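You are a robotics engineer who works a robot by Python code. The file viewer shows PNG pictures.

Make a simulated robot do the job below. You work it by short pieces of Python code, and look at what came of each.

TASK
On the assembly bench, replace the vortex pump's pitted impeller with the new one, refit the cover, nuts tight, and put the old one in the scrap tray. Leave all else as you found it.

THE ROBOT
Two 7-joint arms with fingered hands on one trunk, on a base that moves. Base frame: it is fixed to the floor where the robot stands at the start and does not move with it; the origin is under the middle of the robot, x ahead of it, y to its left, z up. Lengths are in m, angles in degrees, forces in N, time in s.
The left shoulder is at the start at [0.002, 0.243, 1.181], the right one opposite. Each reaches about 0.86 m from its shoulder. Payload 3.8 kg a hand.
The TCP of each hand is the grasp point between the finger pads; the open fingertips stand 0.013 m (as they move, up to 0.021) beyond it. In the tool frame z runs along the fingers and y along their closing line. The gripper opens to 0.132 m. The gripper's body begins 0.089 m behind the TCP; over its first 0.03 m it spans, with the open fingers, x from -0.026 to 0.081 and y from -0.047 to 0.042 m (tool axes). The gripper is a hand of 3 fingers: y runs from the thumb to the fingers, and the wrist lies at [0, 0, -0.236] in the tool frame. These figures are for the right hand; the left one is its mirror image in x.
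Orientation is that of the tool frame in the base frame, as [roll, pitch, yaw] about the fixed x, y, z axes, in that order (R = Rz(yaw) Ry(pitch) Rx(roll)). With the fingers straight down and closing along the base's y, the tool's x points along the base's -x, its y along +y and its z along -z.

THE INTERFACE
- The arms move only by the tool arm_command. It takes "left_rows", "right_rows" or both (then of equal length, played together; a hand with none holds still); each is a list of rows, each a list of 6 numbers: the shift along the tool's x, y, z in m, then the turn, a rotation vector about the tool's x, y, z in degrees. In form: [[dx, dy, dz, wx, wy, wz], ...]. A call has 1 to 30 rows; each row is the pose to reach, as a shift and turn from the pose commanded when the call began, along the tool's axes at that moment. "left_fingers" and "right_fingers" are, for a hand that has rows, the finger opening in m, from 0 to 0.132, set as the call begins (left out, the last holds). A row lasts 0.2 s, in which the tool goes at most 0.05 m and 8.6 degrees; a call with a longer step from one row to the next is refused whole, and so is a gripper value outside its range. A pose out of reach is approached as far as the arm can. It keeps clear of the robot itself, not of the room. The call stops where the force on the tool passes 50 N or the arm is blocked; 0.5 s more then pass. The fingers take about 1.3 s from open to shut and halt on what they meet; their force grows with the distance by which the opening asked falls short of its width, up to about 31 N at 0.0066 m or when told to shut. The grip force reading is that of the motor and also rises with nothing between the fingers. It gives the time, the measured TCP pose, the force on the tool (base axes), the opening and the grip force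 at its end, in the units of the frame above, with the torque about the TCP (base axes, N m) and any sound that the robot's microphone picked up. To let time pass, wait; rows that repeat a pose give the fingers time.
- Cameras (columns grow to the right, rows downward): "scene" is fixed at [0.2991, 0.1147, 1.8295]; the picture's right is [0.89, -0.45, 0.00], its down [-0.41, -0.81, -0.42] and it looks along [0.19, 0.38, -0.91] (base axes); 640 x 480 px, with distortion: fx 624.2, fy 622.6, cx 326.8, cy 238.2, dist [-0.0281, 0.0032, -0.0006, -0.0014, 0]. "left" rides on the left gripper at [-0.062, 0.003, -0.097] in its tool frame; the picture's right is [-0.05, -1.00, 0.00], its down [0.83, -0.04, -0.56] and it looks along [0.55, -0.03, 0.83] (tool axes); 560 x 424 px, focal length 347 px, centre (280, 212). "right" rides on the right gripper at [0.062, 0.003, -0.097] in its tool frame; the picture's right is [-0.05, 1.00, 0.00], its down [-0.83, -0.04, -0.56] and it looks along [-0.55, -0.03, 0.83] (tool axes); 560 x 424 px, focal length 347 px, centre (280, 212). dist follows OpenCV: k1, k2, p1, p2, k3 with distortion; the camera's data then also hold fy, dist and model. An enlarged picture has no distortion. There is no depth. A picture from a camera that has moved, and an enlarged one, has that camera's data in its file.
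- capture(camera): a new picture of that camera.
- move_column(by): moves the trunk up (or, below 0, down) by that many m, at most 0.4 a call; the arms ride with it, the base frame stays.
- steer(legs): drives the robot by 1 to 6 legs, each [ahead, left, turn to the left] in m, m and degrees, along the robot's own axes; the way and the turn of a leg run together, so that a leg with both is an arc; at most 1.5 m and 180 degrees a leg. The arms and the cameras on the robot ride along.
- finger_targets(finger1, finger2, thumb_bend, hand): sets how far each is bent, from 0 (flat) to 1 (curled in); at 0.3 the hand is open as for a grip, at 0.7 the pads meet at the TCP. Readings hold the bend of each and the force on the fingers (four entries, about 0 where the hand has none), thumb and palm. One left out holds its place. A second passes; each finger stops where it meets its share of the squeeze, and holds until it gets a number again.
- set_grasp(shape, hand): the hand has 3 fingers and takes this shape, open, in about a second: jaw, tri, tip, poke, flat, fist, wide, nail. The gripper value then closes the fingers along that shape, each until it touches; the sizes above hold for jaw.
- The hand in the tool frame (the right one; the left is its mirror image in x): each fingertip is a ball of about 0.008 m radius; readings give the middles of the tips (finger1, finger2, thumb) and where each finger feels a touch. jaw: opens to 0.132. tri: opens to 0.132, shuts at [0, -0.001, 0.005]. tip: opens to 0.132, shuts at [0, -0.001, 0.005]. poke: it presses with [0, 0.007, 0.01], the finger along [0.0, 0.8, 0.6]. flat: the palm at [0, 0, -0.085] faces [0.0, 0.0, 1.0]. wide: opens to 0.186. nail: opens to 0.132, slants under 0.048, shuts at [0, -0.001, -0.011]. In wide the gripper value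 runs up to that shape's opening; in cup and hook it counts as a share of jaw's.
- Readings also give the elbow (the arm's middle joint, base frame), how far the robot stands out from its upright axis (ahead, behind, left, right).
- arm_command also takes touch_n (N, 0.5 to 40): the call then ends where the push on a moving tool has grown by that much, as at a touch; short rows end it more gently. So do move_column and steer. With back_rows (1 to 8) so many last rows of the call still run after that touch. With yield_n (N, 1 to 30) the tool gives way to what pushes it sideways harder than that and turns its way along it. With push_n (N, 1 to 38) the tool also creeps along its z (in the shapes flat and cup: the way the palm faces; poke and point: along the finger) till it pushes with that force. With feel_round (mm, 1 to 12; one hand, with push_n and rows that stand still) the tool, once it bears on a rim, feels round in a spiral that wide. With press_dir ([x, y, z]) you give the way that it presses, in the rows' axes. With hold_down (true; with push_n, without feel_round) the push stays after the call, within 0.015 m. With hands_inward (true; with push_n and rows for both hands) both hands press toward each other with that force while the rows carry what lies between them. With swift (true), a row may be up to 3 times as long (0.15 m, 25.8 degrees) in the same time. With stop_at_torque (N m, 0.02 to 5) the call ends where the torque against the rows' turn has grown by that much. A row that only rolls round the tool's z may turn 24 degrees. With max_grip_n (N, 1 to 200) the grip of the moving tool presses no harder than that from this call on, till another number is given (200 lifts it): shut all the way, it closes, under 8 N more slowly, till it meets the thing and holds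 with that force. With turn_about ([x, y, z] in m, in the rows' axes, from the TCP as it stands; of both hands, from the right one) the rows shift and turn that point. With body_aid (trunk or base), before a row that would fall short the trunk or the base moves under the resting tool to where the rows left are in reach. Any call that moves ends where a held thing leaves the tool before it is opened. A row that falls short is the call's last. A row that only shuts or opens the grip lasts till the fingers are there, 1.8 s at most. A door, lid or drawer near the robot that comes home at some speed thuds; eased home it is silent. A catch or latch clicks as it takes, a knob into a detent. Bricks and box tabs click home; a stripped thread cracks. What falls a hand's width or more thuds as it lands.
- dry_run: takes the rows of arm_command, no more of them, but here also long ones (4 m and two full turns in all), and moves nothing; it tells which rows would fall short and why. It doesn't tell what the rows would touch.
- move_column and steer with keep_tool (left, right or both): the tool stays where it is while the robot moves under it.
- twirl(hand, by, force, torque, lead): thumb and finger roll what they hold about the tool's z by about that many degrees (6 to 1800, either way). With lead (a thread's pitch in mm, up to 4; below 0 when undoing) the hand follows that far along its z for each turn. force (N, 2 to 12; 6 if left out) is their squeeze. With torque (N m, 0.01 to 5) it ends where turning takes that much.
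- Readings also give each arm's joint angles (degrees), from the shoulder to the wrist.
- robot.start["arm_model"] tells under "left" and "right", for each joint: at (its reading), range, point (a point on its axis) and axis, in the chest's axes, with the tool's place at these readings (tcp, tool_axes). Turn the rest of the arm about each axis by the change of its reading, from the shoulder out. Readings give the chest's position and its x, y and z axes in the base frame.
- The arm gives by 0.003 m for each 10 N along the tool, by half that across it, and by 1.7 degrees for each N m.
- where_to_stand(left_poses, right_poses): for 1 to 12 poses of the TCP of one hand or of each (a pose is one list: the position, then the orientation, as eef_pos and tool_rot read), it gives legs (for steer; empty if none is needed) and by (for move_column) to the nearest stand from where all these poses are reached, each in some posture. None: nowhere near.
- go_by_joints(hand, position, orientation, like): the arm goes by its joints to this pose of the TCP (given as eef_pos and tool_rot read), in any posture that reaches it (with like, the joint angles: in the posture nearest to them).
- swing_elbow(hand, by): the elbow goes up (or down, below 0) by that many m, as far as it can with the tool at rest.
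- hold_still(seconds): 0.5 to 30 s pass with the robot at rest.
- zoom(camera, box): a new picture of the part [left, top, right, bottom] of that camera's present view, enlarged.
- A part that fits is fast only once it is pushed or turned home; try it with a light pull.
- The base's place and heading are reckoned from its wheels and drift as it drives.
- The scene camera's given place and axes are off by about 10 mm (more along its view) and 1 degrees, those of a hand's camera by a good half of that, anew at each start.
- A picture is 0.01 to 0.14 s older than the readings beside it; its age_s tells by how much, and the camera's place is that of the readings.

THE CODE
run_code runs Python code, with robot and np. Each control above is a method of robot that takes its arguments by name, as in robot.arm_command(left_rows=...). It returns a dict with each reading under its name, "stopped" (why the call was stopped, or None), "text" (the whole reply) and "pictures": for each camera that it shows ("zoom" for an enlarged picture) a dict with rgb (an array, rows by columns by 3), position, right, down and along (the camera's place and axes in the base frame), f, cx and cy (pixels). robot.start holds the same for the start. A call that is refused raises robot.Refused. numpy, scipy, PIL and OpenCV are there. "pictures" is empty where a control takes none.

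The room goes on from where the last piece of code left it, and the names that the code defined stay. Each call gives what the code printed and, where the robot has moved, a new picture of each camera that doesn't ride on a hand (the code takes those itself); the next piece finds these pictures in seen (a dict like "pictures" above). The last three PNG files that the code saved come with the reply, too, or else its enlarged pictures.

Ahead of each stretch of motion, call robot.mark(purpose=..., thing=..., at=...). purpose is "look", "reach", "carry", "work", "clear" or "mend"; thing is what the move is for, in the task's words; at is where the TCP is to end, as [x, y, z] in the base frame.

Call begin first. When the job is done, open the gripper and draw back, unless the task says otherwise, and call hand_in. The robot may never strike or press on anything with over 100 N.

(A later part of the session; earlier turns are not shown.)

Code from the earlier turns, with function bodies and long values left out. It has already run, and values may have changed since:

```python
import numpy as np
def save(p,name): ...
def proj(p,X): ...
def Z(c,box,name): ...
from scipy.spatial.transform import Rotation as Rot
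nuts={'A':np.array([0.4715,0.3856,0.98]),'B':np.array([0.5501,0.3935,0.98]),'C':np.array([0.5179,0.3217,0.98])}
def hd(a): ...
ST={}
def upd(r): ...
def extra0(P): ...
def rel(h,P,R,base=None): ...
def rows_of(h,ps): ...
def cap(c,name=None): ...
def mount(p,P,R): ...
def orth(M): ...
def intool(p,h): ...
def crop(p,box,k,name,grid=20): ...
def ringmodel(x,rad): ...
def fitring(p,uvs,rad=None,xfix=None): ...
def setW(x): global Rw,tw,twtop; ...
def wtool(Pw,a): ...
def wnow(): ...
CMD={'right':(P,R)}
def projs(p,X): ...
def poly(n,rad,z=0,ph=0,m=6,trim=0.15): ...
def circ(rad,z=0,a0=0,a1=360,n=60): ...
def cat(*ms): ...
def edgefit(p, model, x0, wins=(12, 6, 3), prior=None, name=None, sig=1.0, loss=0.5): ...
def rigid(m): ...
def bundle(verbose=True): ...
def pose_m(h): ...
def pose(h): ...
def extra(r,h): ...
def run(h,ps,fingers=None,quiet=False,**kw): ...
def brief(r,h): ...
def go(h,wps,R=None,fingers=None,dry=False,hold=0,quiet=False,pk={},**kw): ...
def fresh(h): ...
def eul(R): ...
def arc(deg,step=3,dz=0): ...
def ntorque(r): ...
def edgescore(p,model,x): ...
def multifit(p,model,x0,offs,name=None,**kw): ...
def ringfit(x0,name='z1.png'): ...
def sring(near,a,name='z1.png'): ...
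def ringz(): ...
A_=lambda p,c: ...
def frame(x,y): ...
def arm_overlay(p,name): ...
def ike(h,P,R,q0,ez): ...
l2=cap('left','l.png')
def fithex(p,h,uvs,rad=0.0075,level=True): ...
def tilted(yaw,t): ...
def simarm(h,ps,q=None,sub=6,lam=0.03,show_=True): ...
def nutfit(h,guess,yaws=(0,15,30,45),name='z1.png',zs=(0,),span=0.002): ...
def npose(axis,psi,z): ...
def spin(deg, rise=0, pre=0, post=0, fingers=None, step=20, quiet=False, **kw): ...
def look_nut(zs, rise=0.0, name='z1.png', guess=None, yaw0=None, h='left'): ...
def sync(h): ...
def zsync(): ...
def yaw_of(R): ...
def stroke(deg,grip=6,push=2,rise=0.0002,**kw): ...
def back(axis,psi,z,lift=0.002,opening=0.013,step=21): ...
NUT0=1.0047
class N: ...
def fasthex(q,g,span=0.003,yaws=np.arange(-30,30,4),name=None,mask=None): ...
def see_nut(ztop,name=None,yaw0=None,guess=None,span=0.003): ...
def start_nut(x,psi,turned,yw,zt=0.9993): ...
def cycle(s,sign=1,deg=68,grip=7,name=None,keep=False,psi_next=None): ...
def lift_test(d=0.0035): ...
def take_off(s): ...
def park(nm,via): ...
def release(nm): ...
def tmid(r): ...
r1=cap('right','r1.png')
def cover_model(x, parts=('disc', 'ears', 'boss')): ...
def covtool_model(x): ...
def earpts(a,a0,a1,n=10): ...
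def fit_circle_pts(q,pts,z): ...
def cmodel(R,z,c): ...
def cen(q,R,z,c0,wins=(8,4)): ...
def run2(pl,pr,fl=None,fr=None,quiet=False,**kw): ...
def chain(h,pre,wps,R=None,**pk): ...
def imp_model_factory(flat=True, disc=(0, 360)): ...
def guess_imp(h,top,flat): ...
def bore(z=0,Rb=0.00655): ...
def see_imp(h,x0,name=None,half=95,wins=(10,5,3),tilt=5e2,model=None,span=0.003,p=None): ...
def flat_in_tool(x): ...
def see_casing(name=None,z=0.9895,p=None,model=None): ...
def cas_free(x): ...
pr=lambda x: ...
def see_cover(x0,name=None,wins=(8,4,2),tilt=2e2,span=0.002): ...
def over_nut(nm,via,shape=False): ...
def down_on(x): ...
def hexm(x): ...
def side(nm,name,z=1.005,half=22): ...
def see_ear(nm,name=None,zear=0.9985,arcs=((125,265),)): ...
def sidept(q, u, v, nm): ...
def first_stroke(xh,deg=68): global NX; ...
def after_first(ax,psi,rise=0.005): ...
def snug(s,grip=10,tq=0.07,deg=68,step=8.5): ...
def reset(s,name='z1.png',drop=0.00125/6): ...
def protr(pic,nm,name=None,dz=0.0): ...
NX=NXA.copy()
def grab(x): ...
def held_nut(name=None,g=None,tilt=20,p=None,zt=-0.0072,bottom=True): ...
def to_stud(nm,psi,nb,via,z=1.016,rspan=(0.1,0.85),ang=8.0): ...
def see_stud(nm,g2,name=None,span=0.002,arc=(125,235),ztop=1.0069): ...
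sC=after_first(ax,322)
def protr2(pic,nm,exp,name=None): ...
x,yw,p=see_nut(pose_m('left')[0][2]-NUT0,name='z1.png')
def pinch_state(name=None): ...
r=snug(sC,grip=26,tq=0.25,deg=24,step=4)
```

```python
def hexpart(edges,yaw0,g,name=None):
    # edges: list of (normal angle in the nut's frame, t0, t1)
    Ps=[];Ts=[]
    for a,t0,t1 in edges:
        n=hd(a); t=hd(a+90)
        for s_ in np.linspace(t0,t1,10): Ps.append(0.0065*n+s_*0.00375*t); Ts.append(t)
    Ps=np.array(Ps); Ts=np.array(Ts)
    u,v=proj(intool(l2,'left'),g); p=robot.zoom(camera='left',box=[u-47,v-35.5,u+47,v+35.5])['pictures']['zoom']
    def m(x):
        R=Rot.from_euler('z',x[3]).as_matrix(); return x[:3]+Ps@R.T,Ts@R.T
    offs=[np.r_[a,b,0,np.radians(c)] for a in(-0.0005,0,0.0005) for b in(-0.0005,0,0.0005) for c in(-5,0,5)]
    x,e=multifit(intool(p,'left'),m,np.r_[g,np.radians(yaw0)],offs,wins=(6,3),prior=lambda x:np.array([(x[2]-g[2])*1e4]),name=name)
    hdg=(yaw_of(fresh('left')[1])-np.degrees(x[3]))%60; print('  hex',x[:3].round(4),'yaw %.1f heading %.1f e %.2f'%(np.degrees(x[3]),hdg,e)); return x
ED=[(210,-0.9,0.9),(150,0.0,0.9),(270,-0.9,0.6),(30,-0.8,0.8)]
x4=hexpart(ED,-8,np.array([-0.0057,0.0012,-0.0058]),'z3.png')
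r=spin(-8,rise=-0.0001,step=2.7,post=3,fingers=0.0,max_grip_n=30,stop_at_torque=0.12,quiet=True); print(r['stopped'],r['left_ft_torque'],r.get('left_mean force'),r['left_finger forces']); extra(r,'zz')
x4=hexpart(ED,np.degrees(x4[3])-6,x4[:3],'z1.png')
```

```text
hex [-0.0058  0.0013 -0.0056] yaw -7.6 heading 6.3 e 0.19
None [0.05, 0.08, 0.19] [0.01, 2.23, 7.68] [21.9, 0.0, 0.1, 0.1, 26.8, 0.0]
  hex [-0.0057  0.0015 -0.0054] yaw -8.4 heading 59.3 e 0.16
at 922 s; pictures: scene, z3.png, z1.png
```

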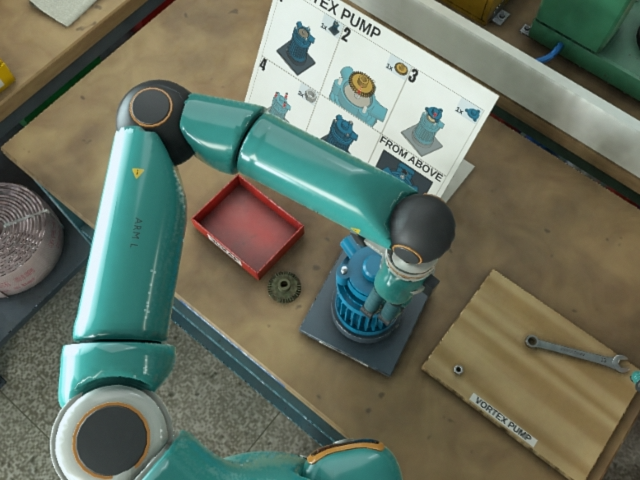

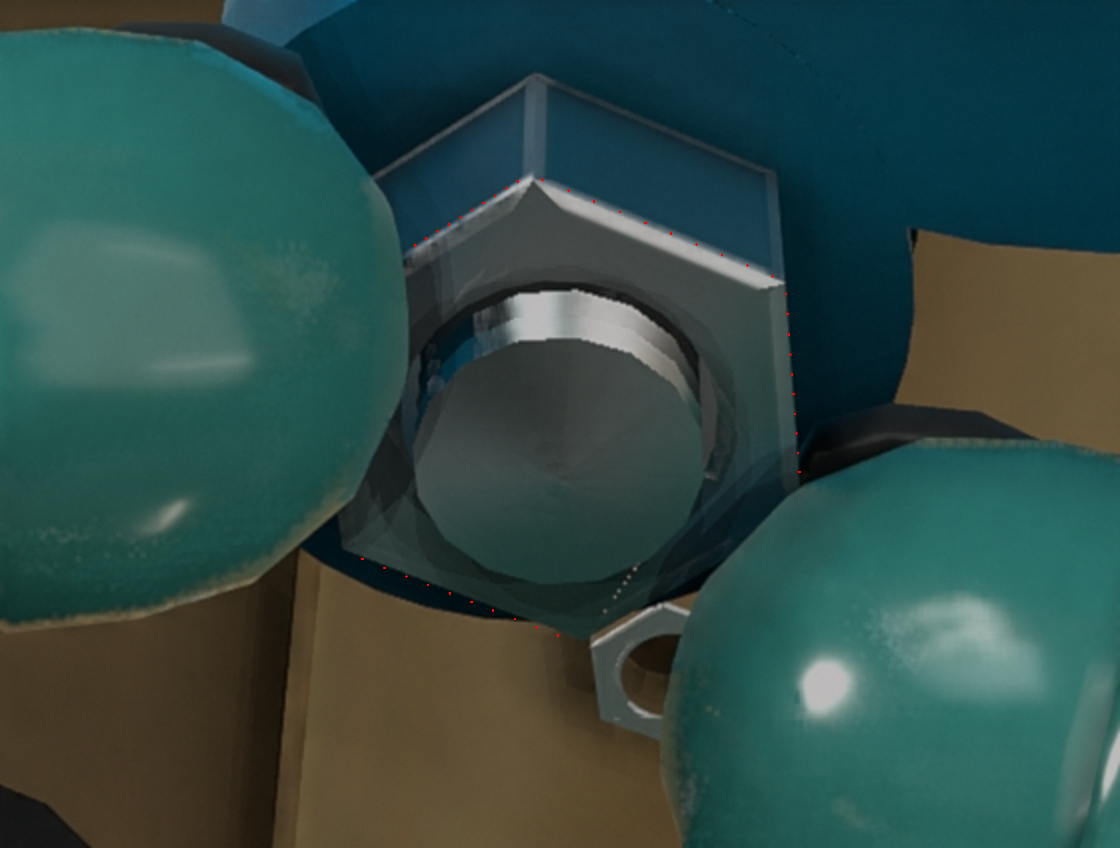

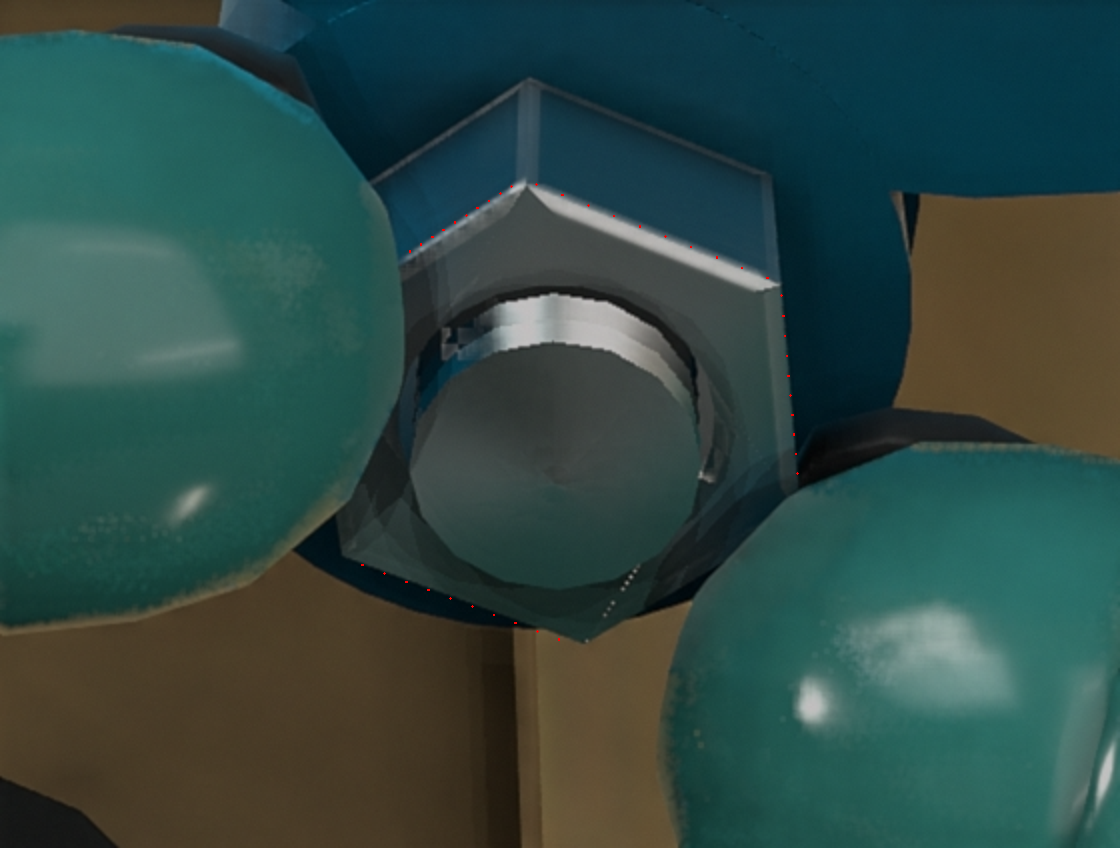

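```python
def torque_now(n=6):
    ts=[]
    for i in range(n):
        r=upd(robot.hold_still(seconds=0.5)); ts.append([r['left_ft_torque'][2]]+list(r.get('left_mean force',r['left_wrist_force'])))
    ts=np.array(ts); m=ts.mean(0); rr=fresh('left')[1]@NX; T=m[0]-np.cross(rr,m[1:])[2]; print('  T',ts[:,0],'axis mean %.3f'%T,'F',m[1:].round(1)); extra(r,'zz'); return T
torque_now(5)
x4=hexpart(ED,np.degrees(x4[3]),x4[:3],None)
Z('scene',[245,75,325,145],'z1.png'); crop(r1,(300,270,440,410),6,'z2.png',grid=0)
```

```text
T [0.2  0.19 0.22 0.18 0.19] axis mean 0.202 F [0.2 2.3 7.3]
  hex [-0.0056  0.0015 -0.0052] yaw -8.4 heading 59.3 e 0.14
at 925 s; pictures: scene, z1.png, z2.png
```

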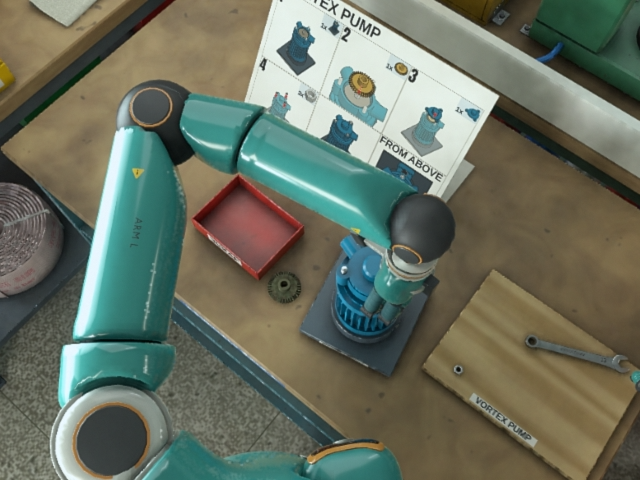

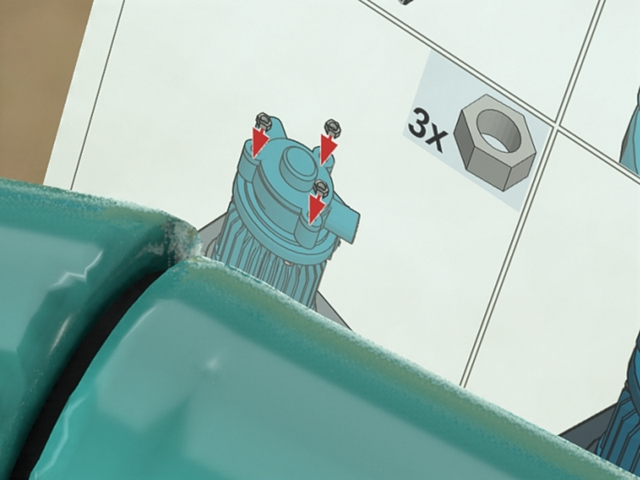

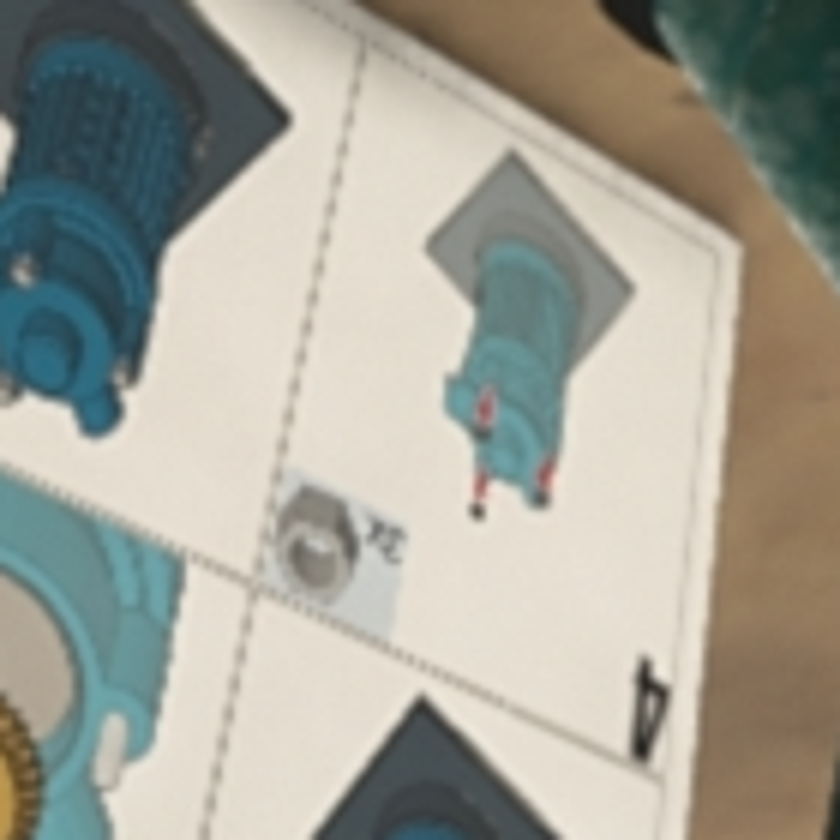

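```python
P,R=CMD['left']; robot.mark(purpose='clear',thing='nut',at=list(map(float,P+[0,0,0.03])))
r=run('left',[(P+[0,0,0.0008],R)]*2+[(P+[0,0,0.004],R),(P+[0,0,0.012],R)],fingers=0.021,quiet=True); extra(r,'zz')
x,yw,p=see_nut(r['left_eef_pos'][2]-NUT0,name='z3.png',span=0.004); print(x,yw,'heading',(yaw_of(fresh('left')[1])-yw)%60)
sync('left'); P,R=CMD['left']
ps=over_nut('A',[P+[0.003,-0.005,0.035],[0.575,0.21,1.01]])
for p_,R_ in ps[::2]: print(p_.round(3),round(yaw_of(R_)%360))
o=simarm('left',ps+[(ps[-1][0]-[0,0,0.025],ps[-1][1])])
```

```text
[-0.0065  0.0004  0.0052] -9.631463121126892 heading 0.2620802771935118
18 every row is in reach
[0.515 0.304 1.018] 291
[0.528 0.283 1.036] 279
[0.547 0.253 1.026] 265
[0.565 0.226 1.009] 252
[0.575 0.207 0.979] 238
[0.579 0.199 0.943] 224
[0.581 0.195 0.907] 210
[0.582 0.193 0.87 ] 200
[0.582 0.193 0.84 ] 200
[ 96.  61. -75. 119. -79.  86.  75.] elbow [0.315 0.53  1.267] err 0.0
[ 98.  60. -74. 118. -77.  88.  71.] elbow [0.32  0.525 1.274] err 0.0
[ 99.  57. -73. 115. -78.  88.  66.] elbow [0.336 0.515 1.272] err 0.0
[ 99.  53. -73. 114. -78.  88.  60.] elbow [0.351 0.504 1.269] err 0.0
[ 99.  50. -74. 111. -79.  88.  54.] elbow [0.365 0.493 1.264] err 0.0
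[ 98.  47. -74. 109. -80.  88.  48.] elbow [0.379 0.482 1.258] err 0.0
[ 98.  44. -75. 107. -82.  88.  42.] elbow [0.39  0.471 1.251] err 0.0
[ 97.  41. -75. 106. -83.  87.  36.] elbow [0.399 0.462 1.243] err 0.0
[ 96.  39. -76. 105. -85.  86.  29.] elbow [0.406 0.455 1.233] err 0.0
[ 95.  38. -77. 104. -87.  85.  23.] elbow [0.411 0.451 1.222] err 0.0
[ 93.  36. -79. 103. -89.  84.  16.] elbow [0.413 0.448 1.212] err 0.0
[ 92.  35. -80. 102. -91.  82.   9.] elbow [0.416 0.445 1.201] err 0.0
[ 91.  34. -81. 102. -93.  81.   2.] elbow [0.417 0.442 1.191] err 0.0
[ 89.  33. -83. 101. -94.  80.  -4.] elbow [0.419 0.439 1.181] err 0.0
[ 88.  32. -84. 100. -96.  78.  -8.] elbow [0.419 0.437 1.171] err 0.0
[ 86.  31. -85.  99. -98.  77.  -8.] elbow [0.42  0.435 1.16 ] err 0.0
[ 85.  31. -86.  98. -99.  76.  -8.] elbow [0.419 0.433 1.153] err 0.0
[ 85.  30. -86.  97. -99.  76.  -8.] elbow [0.419 0.432 1.15 ] err 0.0
[  83.   29.  -88.   95. -101.   74.   -9.] elbow [0.419 0.428 1.136] err 0.0
at 928 s; pictures: scene, z3.png
```

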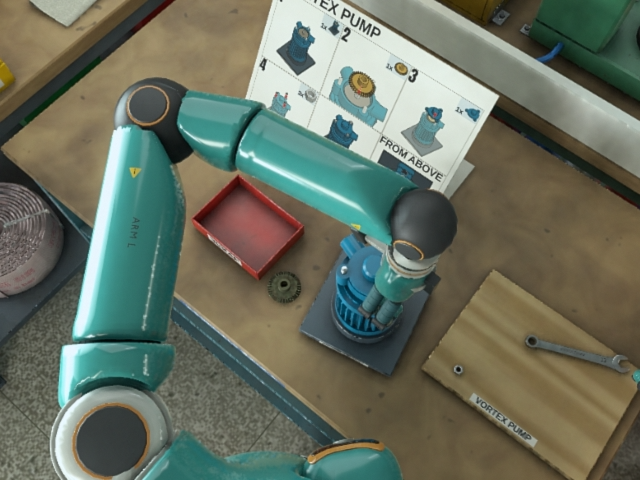

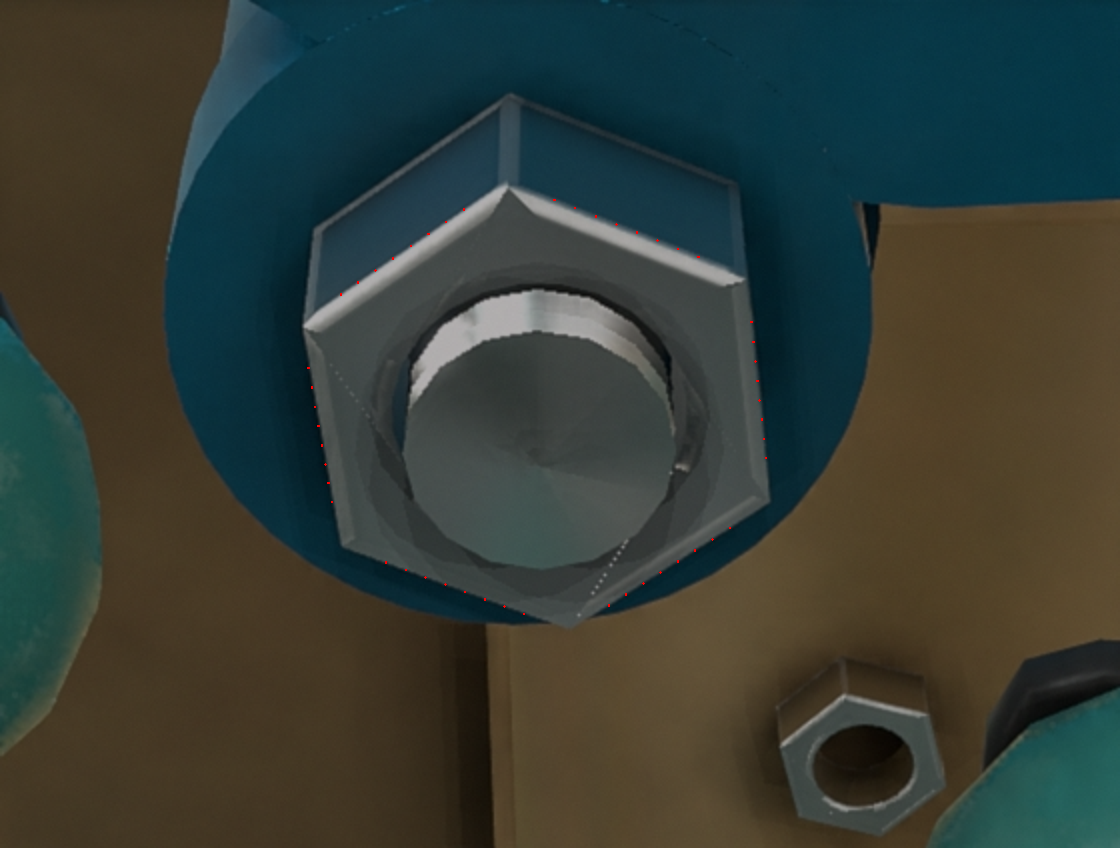

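```python
r=run('left',ps,fingers=0.021); print(r['left_elbow'])
pm,Rm_=pose_m('left'); x,yw,p=see_nut(pm[2]-0.8155,name='z3.png',span=0.005); print(x,yw)
if r['stopped'] is None and np.linalg.norm((x-NX)[:2])<0.0055:
    x,yw=down_on(x-[0.001,0,0]); x,yw,p=see_nut(-0.0078,name='z1.png'); print(x,yw); Z('left',[195,105,365,235],'z2.png')
```

```text
stopped: None | t 932.5
 pos [0.5782, 0.1929, 0.8334] rot [179.7, -0.3, -160.2] F [-0.4, -0.2, -1.0] T [0.0, 0.04, -0.02] w 0.0213 gf 0.1 ff [0.0, 0.0, 0.1, 0.0, 0.0, 0.0] q [84.8, 30.2, -86.5, 97.4, -99.3, 75.6, -8.1]
[0.4202, 0.431, 1.1483]
[-0.0094  0.0004  0.0179] 12.669063949212827
stopped: stopped in row 8 (left hand): the force on the tool changed by as much as was asked; the commanded pose now lies on the row's line, as far along as the tool got | t 934.8
 pos [0.5821, 0.1951, 0.812] rot [179.7, -0.3, -160.2] F [-0.2, -0.3, 1.0] T [0.02, 0.0, 0.01] w 0.0189 gf 0.0 ff [0.0, 0.0, 0.1, 0.0, 0.0, 0.0] q [83.1, 29.0, -87.5, 94.6, -100.7, 74.1, -9.7]
[[-0.0119, 0.0166, -0.0107], [0.0117, 0.0174, -0.0101], [0.0001, -0.0192, -0.0121]] None
[-0.004  -0.0005 -0.0038] 12.788931364566473
[-0.0065 -0.0003 -0.0078] 8.790360962509837
at 935 s; pictures: scene, z3.png, z1.png, z2.png
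```

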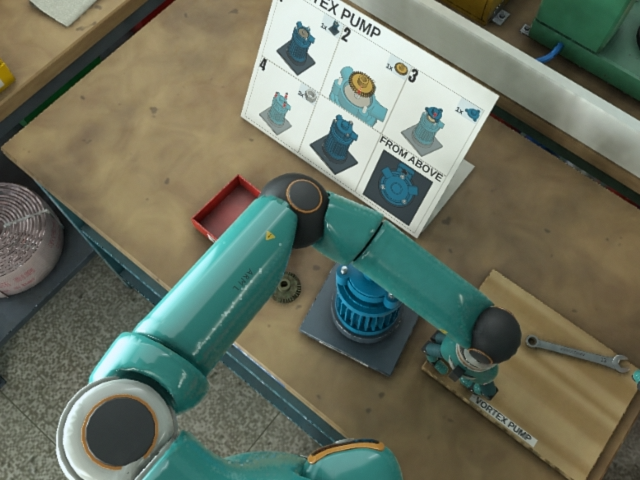

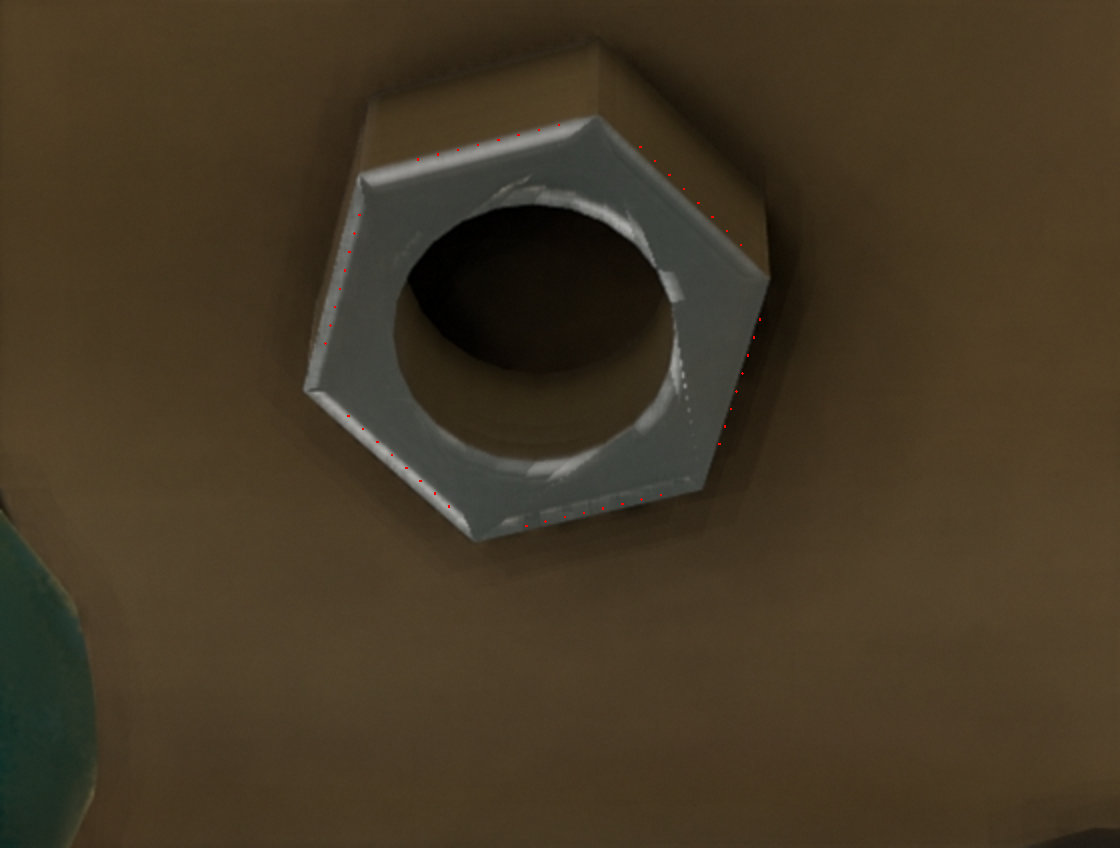

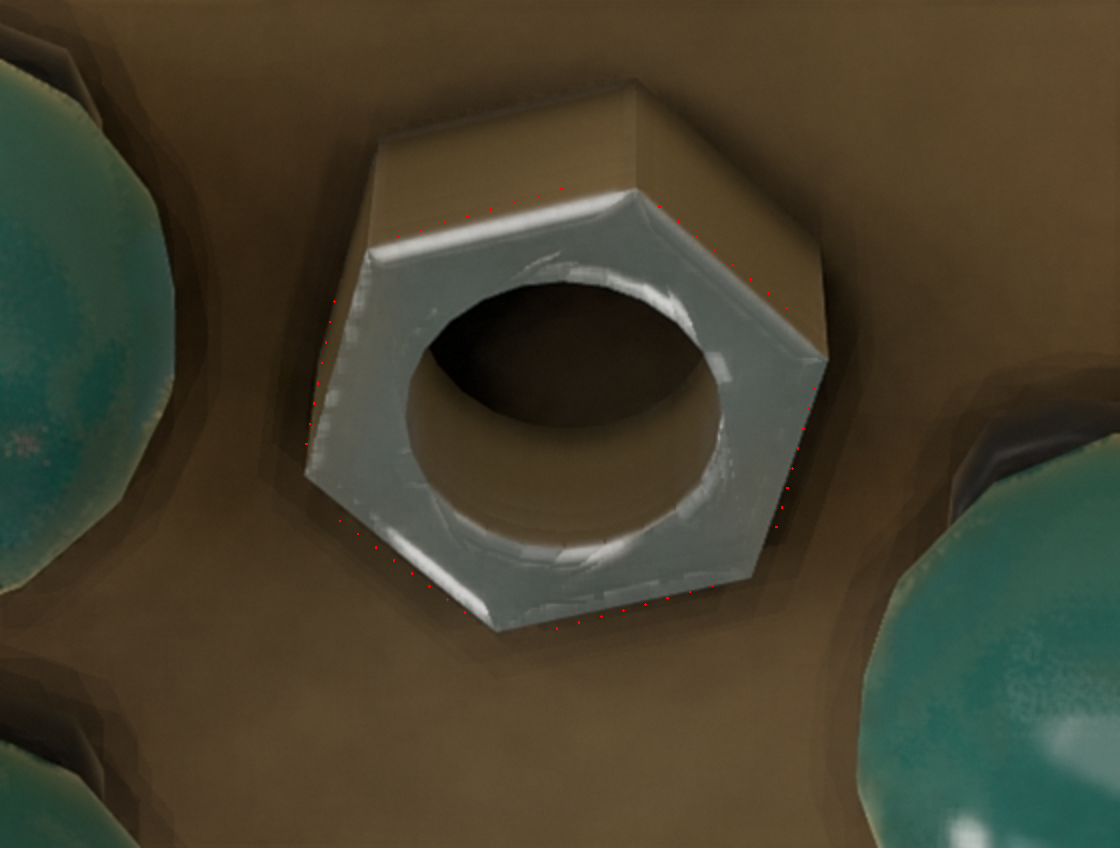

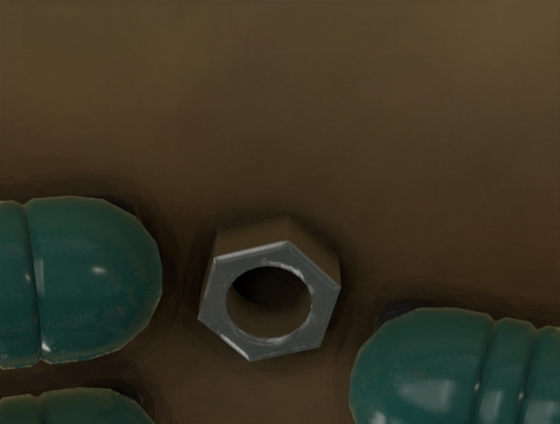

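```python
TGT=[0.4672,0.3753,1.005]
P,R=CMD['left']; P2=P+R@np.array([0.0008,0,0])-[0,0,0.0015]
r=run('left',[(P2,R)]*5,fingers=0.0,max_grip_n=6); print(r['left_fingertips'],r.get('left_touch'))
robot.mark(purpose='carry',thing='nut',at=TGT)
r=run('left',[(P2+[0,0,z],R) for z in(0.004,0.012,0.02)]); print(r['left_fingertips'],r.get('left_touch'))
xh,nb=held_nut('z1.png')
P,R=CMD['left']
ps=to_stud('A',203,nb,[P+[-0.003,0.003,0.17],[0.54,0.26,1.06]],z=1.016)
```

```text
stopped: None | t 936.8
 pos [0.5815, 0.196, 0.8128] rot [179.7, -0.3, -160.2] F [-0.5, -0.3, 1.0] T [0.03, 0.03, 0.02] w 0.0039 gf 6.7 ff [4.5, 0.0, 0.1, 0.1, 4.1, 0.1] q [83.1, 29.2, -87.5, 94.9, -100.8, 74.1, -9.6]
  > left_mean force [-0.17, -0.11, 0.11]
[[-0.012, 0.0105, -0.0105], [0.0116, 0.0052, -0.0127], [-0.0003, -0.0133, -0.0124]] [[-0.008, 0.0062, -0.0037], None, [-0.0052, -0.0072, -0.0042]]
stopped: None | t 937.7
 pos [0.5819, 0.1934, 0.832] rot [179.8, -0.3, -160.2] F [-0.9, 0.8, 0.2] T [0.0, -0.01, -0.03] w 0.0038 gf 6.1 ff [4.0, 0.1, 0.1, 0.0, 3.8, 0.0] q [84.6, 30.0, -86.3, 96.4, -99.3, 75.6, -9.0]
[[-0.012, 0.0105, -0.0105], [0.0116, 0.0052, -0.0127], [-0.0003, -0.0133, -0.0124]] [[-0.0079, 0.0059, -0.0041], None, [-0.0052, -0.0075, -0.0036]]
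held top [-0.0073  0.0001 -0.0072] bottom [-0.007  -0.0001 -0.0007] tilt [2.3 2.5] e 0.23
15 every row is in reach
[0.584 0.195 0.845] 200
[0.583 0.196 0.908] 200
[0.582 0.198 0.972] 201
[0.564 0.224 1.026] 202
[0.533 0.27  1.056] 202
[0.496 0.321 1.058] 203
[0.461 0.37  1.044] 203
[0.46  0.372 1.016] 203
at 938 s; pictures: scene, z1.png
```

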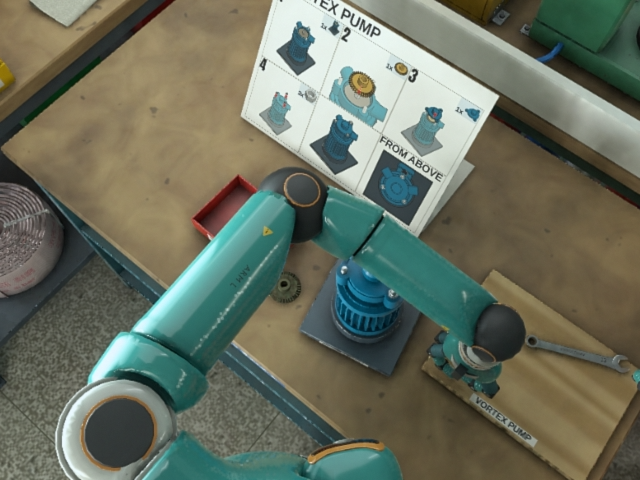

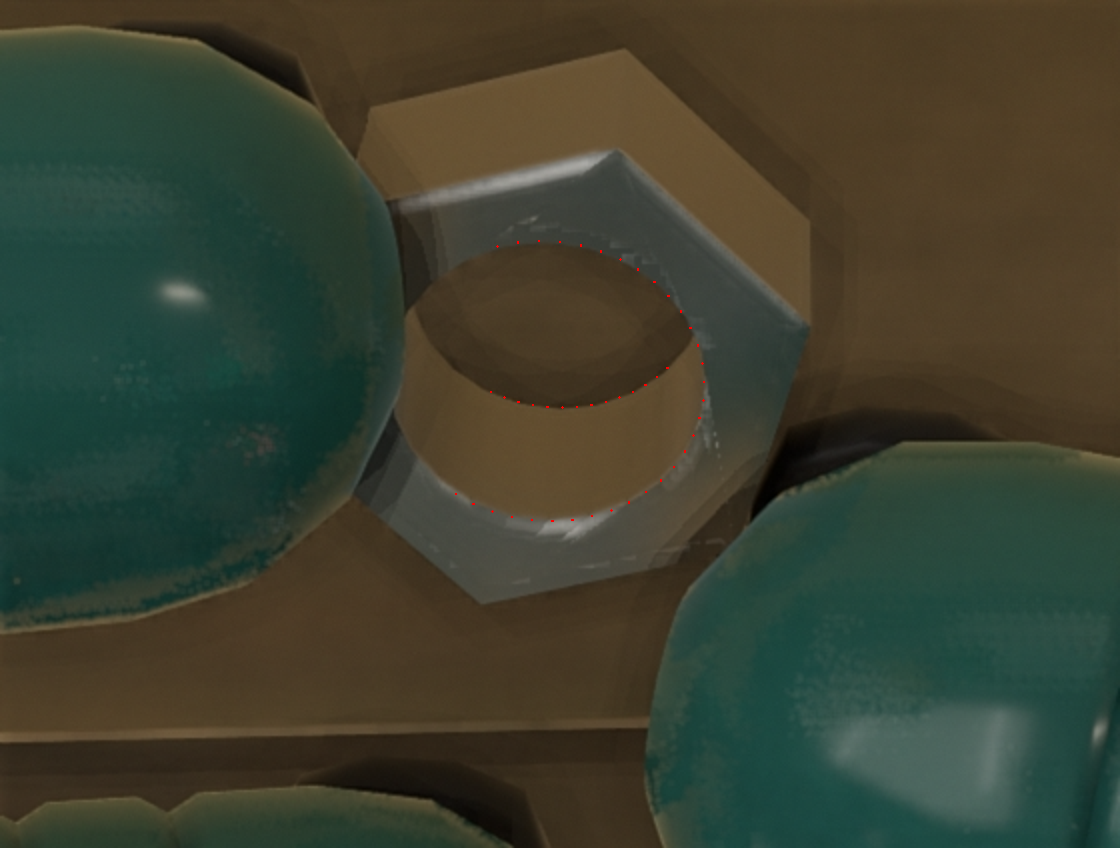

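```python
xh,nb=held_nut(None,zt=-0.0053)
ps=to_stud('A',203,nb,[P+[-0.003,0.003,0.17],[0.54,0.26,1.06]],z=1.018)
r=run('left',ps); print(r.get('left_touch'),r['left_elbow'])
xh,nb=held_nut(None,g=xh[:3],zt=-0.0053)
lz=Z('left',[205,100,345,206],'z1.png'); ps_=side('A','z2.png',z=1.008,half=22)
Pm,Rt=fresh('left'); g=Rt.T@(nuts['A']+[-0.0012,0,0]-Pm); print(g); xs=see_stud('A',g[:2],'z3.png',span=0.003); print(xs-nb)
```

```text
held top [-0.0062  0.     -0.0053] bottom [-0.0059 -0.0002  0.0012] tilt [1.9 2.7] e 0.13
15 every row is in reach
[0.584 0.195 0.845] 200
[0.583 0.196 0.908] 200
[0.582 0.198 0.972] 201
[0.564 0.224 1.025] 202
[0.533 0.269 1.056] 202
[0.497 0.321 1.059] 203
[0.462 0.371 1.046] 203
[0.461 0.372 1.018] 203
stopped: None | t 941.5
 pos [0.4607, 0.3727, 1.0201] rot [179.5, -0.2, -157.5] F [0.2, 0.1, 0.3] T [0.04, -0.01, -0.01] w 0.0027 gf 6.2 ff [4.5, 0.1, 0.1, 0.1, 4.4, 0.0] q [88.3, 75.7, -68.2, 126.0, -78.6, 89.0, -20.9]
[[-0.0071, 0.0061, -0.003], None, [-0.0053, -0.0072, -0.0037]] [0.2345, 0.5643, 1.2599]
held top [-0.0067 -0.0002 -0.0053] bottom [-0.0064  0.0002  0.0012] tilt [-3.2  2.9] e 0.21
[-0.0058 -0.0001  0.0165]
stud tool [-0.0049  0.0005  0.0143] e 0.19 base [0.465  0.3755 1.0069]
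[0.0015 0.0003 0.0131]
at 942 s; pictures: scene, z1.png, z2.png, z3.png
```

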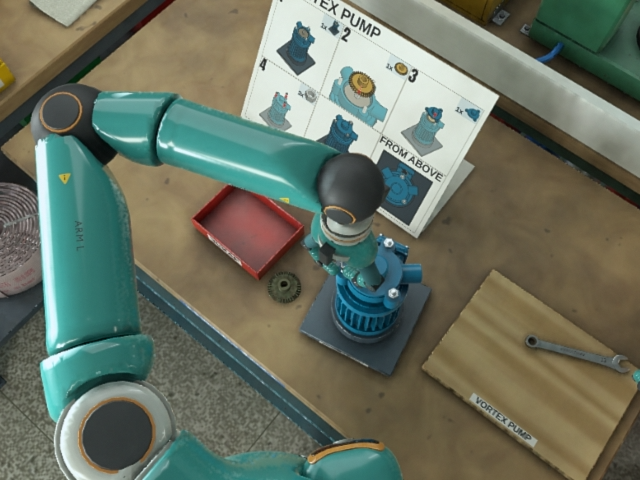

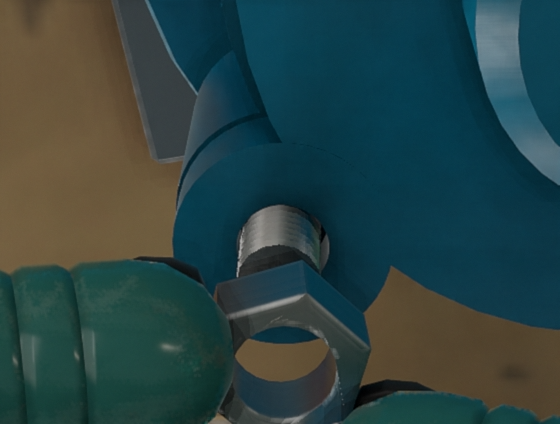

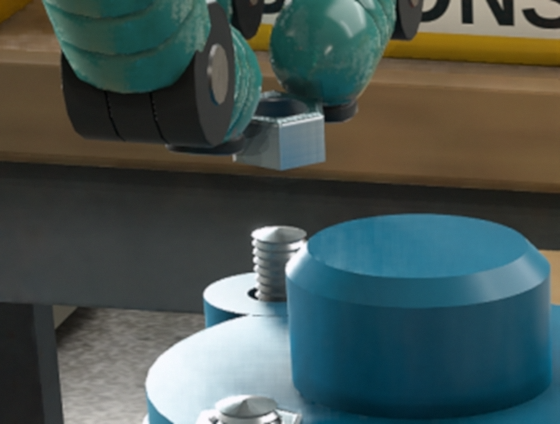

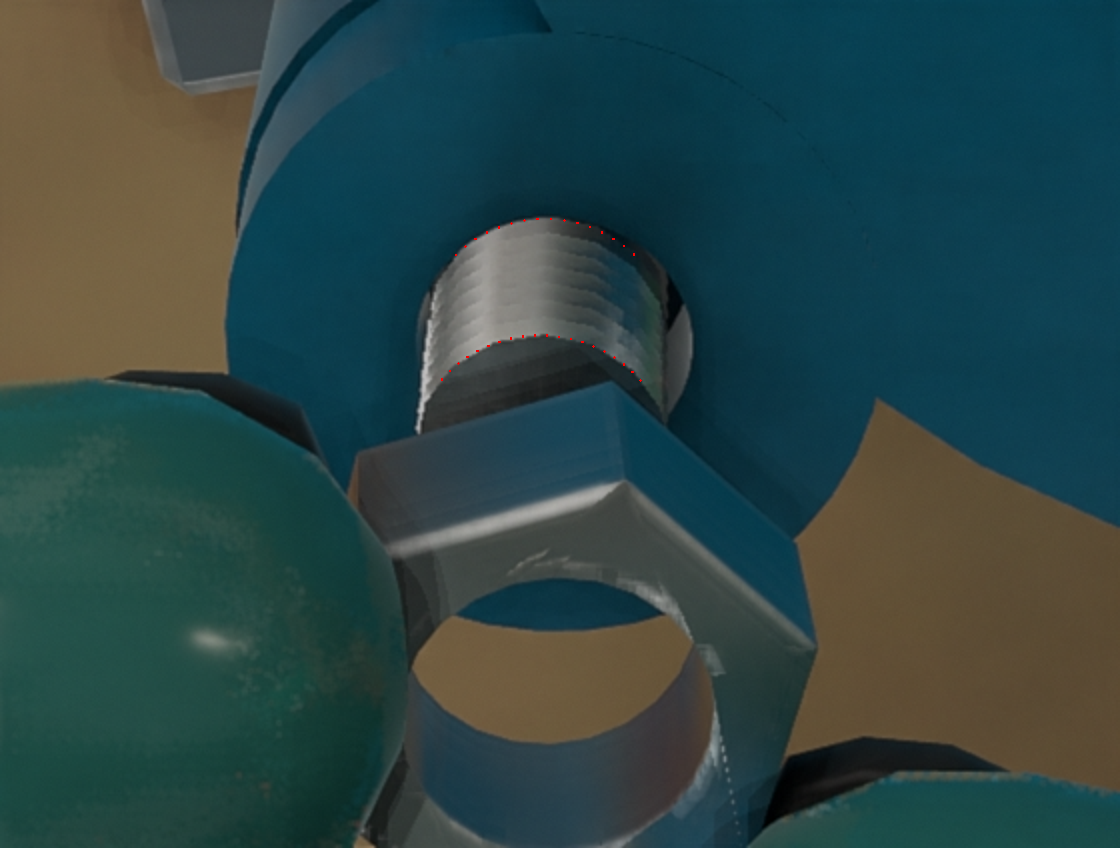

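```python
P,R=CMD['left']; d=R@np.array([0.0005,0.0003,0])
r=go('left',[P+d+[0,0,-0.009]],R,pk=dict(step=0.005)); print(r.get('left_touch'))
xh,nb=held_nut(None,g=xh[:3],zt=-0.0053); xs=see_stud('A',nb[:2],'z1.png',span=0.002,arc=(-40,40)); print(xs-nb)
ps_=side('A','z2.png',z=1.006,half=16)
```

```text
stopped: None | t 942.4
 pos [0.4603, 0.3713, 1.013] rot [179.6, -0.2, -157.5] F [-1.1, 0.1, 0.3] T [0.0, -0.01, -0.01] w 0.0027 gf 6.2 ff [4.3, 0.1, 0.0, 0.0, 4.4, 0.0] q [87.5, 75.4, -68.6, 126.3, -79.7, 88.3, -20.7]
[[-0.0066, 0.0064, -0.0036], None, [-0.005, -0.0066, -0.0021]]
held top [-0.0067 -0.0002 -0.0053] bottom [-0.0065  0.0001  0.0012] tilt [-2.3  1.9] e 0.30
stud tool [-0.0058  0.0011  0.0055] e 0.17 base [0.4669 0.3754 1.0069]
[0.0007 0.001  0.0043]
at 942 s; pictures: scene, z1.png, z2.png
```

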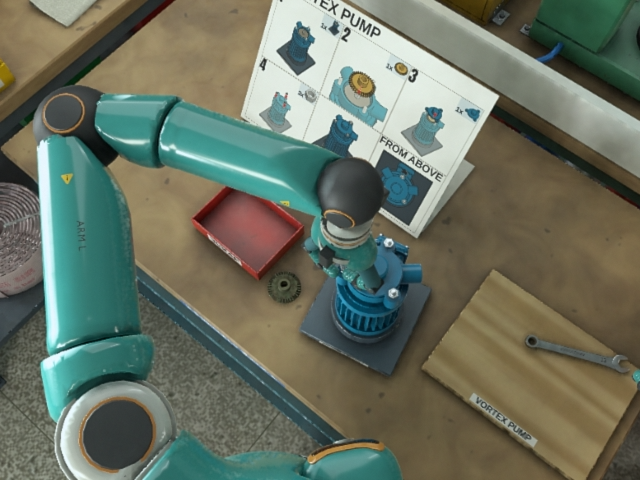

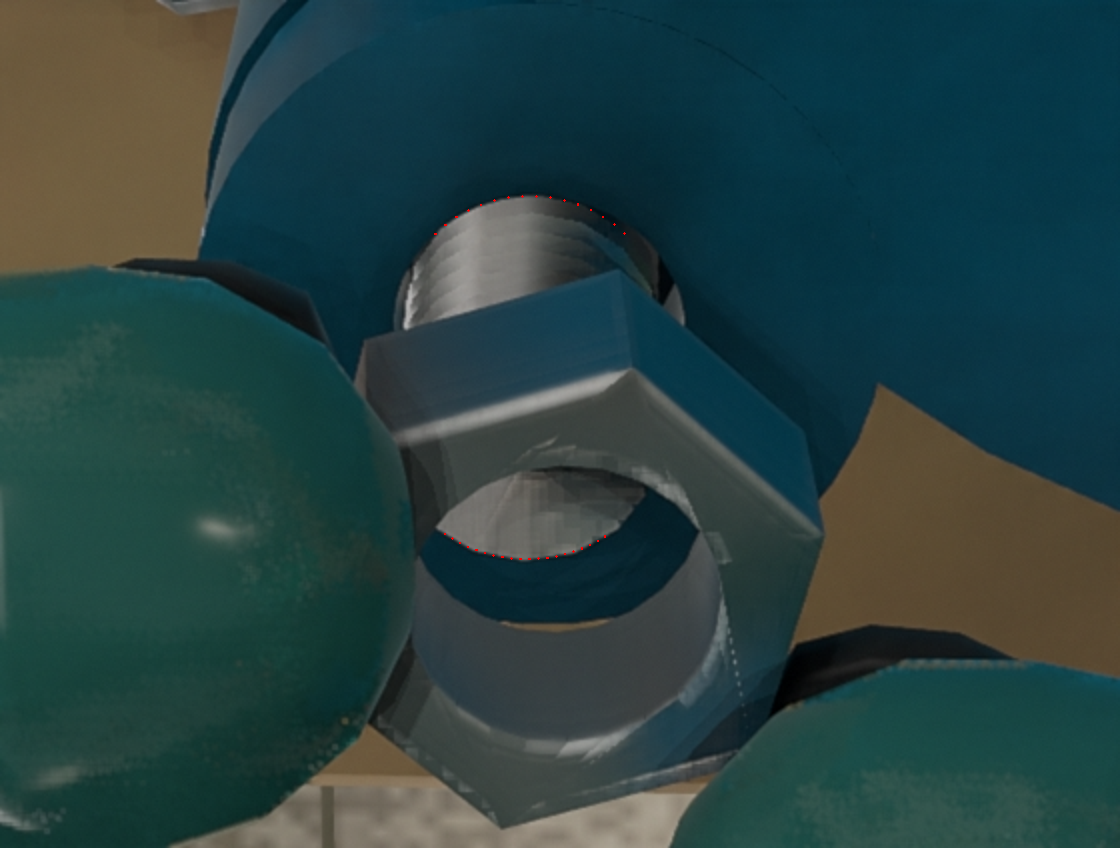

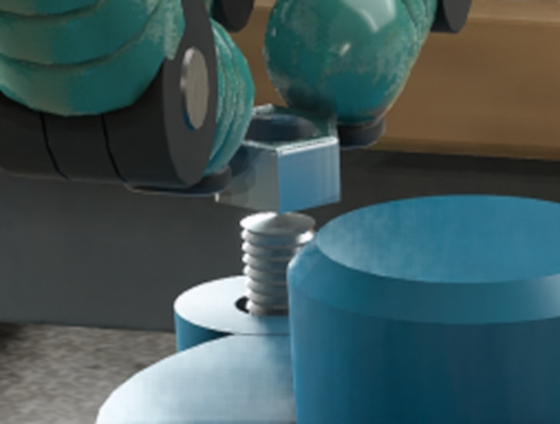

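```python
P,R=CMD['left']; d=R@np.array([0.0003,0.001,0])
robot.mark(purpose='work',thing='nut',at=list(map(float,P+d+[0,0,-0.007])))
r=run('left',[(P+d+[0,0,-z],R) for z in(0.0005,0.002,0.0035,0.005,0.0065,0.008,0.009)],touch_n=2.6); print(r.get('left_touch'))
xh,nb=held_nut('z1.png',g=xh[:3],bottom=False,tilt=1e3,zt=-0.0056)
ps_=side('A','z2.png',z=1.005,half=16)
```

```text
stopped: stopped in row 7 (left hand): the force on the tool changed by as much as was asked; the commanded pose now lies on the row's line, as far along as the tool got | t 944.3
 pos [0.4592, 0.3733, 1.0068] rot [179.5, -0.2, -157.5] F [-1.1, -0.3, -2.2] T [0.02, 0.0, -0.02] w 0.0021 gf 6.2 ff [3.4, 0.0, 0.0, 0.0, 4.7, 0.0] q [86.7, 75.5, -68.8, 126.3, -80.4, 87.9, -20.9]
[[-0.0061, 0.0055, -0.0033], None, [-0.0053, -0.0078, -0.0022]]
held top [-0.0067 -0.0003 -0.0056] bottom [-0.0067 -0.0003  0.0009] tilt [-0. -0.] e 0.20
at 944 s; pictures: scene, z1.png, z2.png
```

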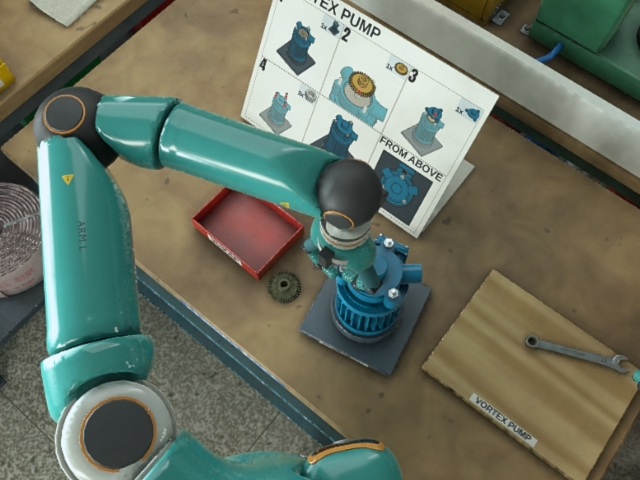

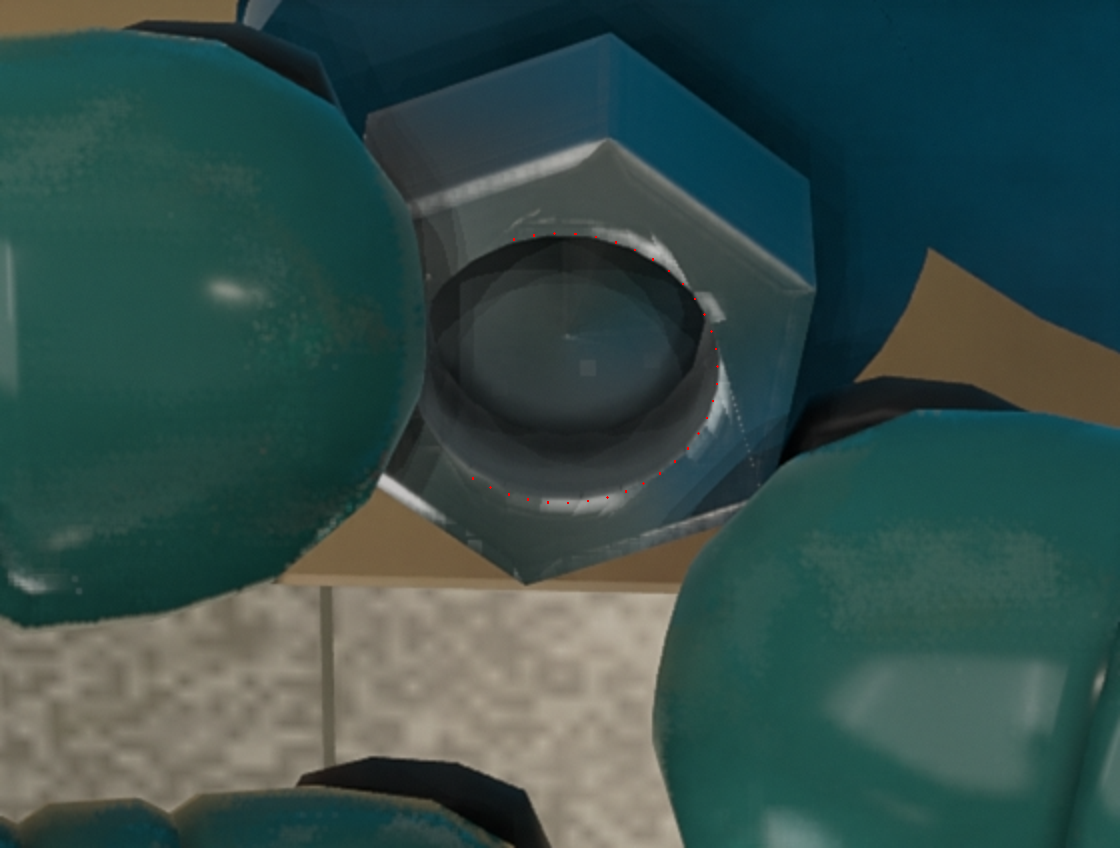

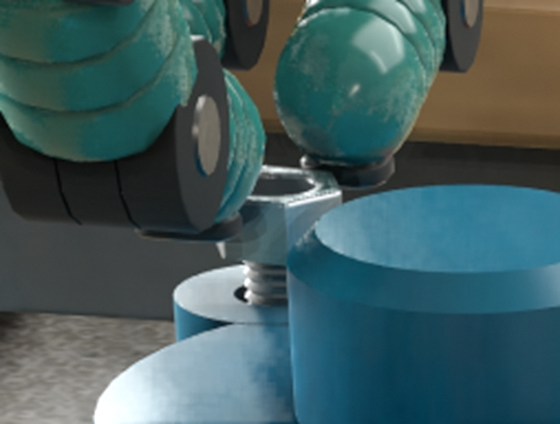

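```python
x,yw,p=see_nut(-0.0056); print('engaged at heading',(yaw_of(fresh('left')[1])-yw)%60)
ax=first_stroke(xh); sA=after_first(ax,203); sA.ff=0.0003; A0=sA.last; print('heading',(yaw_of(fresh('left')[1])-sA.yw)%60)
for i in range(4):
    if not cycle(sA,sign=-1,name='z1.png'): break
save(A0,'z3.png'); ps_=side('A','z2.png',z=1.005,half=16)
```

```text
engaged at heading 16.442091678402733
stopped: None | t 945.5
 pos [0.4626, 0.3805, 1.0056] rot [179.8, -0.2, 134.7] F [0.1, -1.6, 1.7] T [-0.01, 0.0, 0.01] w 0.0023 gf 5.4 ff [5.6, 0.1, 0.0, 0.1, 6.3, 0.0] q [82.3, 75.1, -64.0, 125.4, -81.6, 90.1, -90.0]
[[-0.012, 0.0105, -0.0105], [0.0116, 0.0052, -0.0127], [-0.0002, -0.0127, -0.0106]] [[-0.0067, 0.0053, -0.0029], None, [-0.0042, -0.0072, -0.0026]]
dz -0.0011999999999998678
[0.4596, 0.3733, 1.0042] [-0.3, -0.2, -0.6] [-0.0049 -0.0019 -0.0052] 13.090660093600093
heading 10.063615858251637
t951 z1.0054 F[3.1, 0.5, 2.4] T0.05 ff7.6/3.9 mid(-8.2,-1.3) zt -5.2/-3.7 | back z1.0040 F1.4 nut(-6.4,-1.2) yaw 9 turned -55
t956 z1.0047 F[0.9, 2.7, 1.3] T0.03 ff8.1/4.7 mid(-6.9,-0.4) zt -4.1/-3.4 | back z1.0048 F0.2 nut(-5.8,0.1) yaw 15 turned -122
t961 z1.0031 F[1.3, 2.7, 3.8] T0.05 ff7.4/4.2 mid(-6.8,0.6) zt -4.2/-3.6 | back z1.0041 F-0.3 nut(-6.1,-1.3) yaw 14 turned -180
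t967 z1.0043 F[2.3, 2.3, 2.7] T0.04 ff8.0/4.1 mid(-7.2,0.0) zt -4.3/-3.9 | back z1.0033 F0.0 nut(-5.7,-0.1) yaw 13 turned -240
at 969 s; pictures: scene, z1.png, z3.png, z2.png
```

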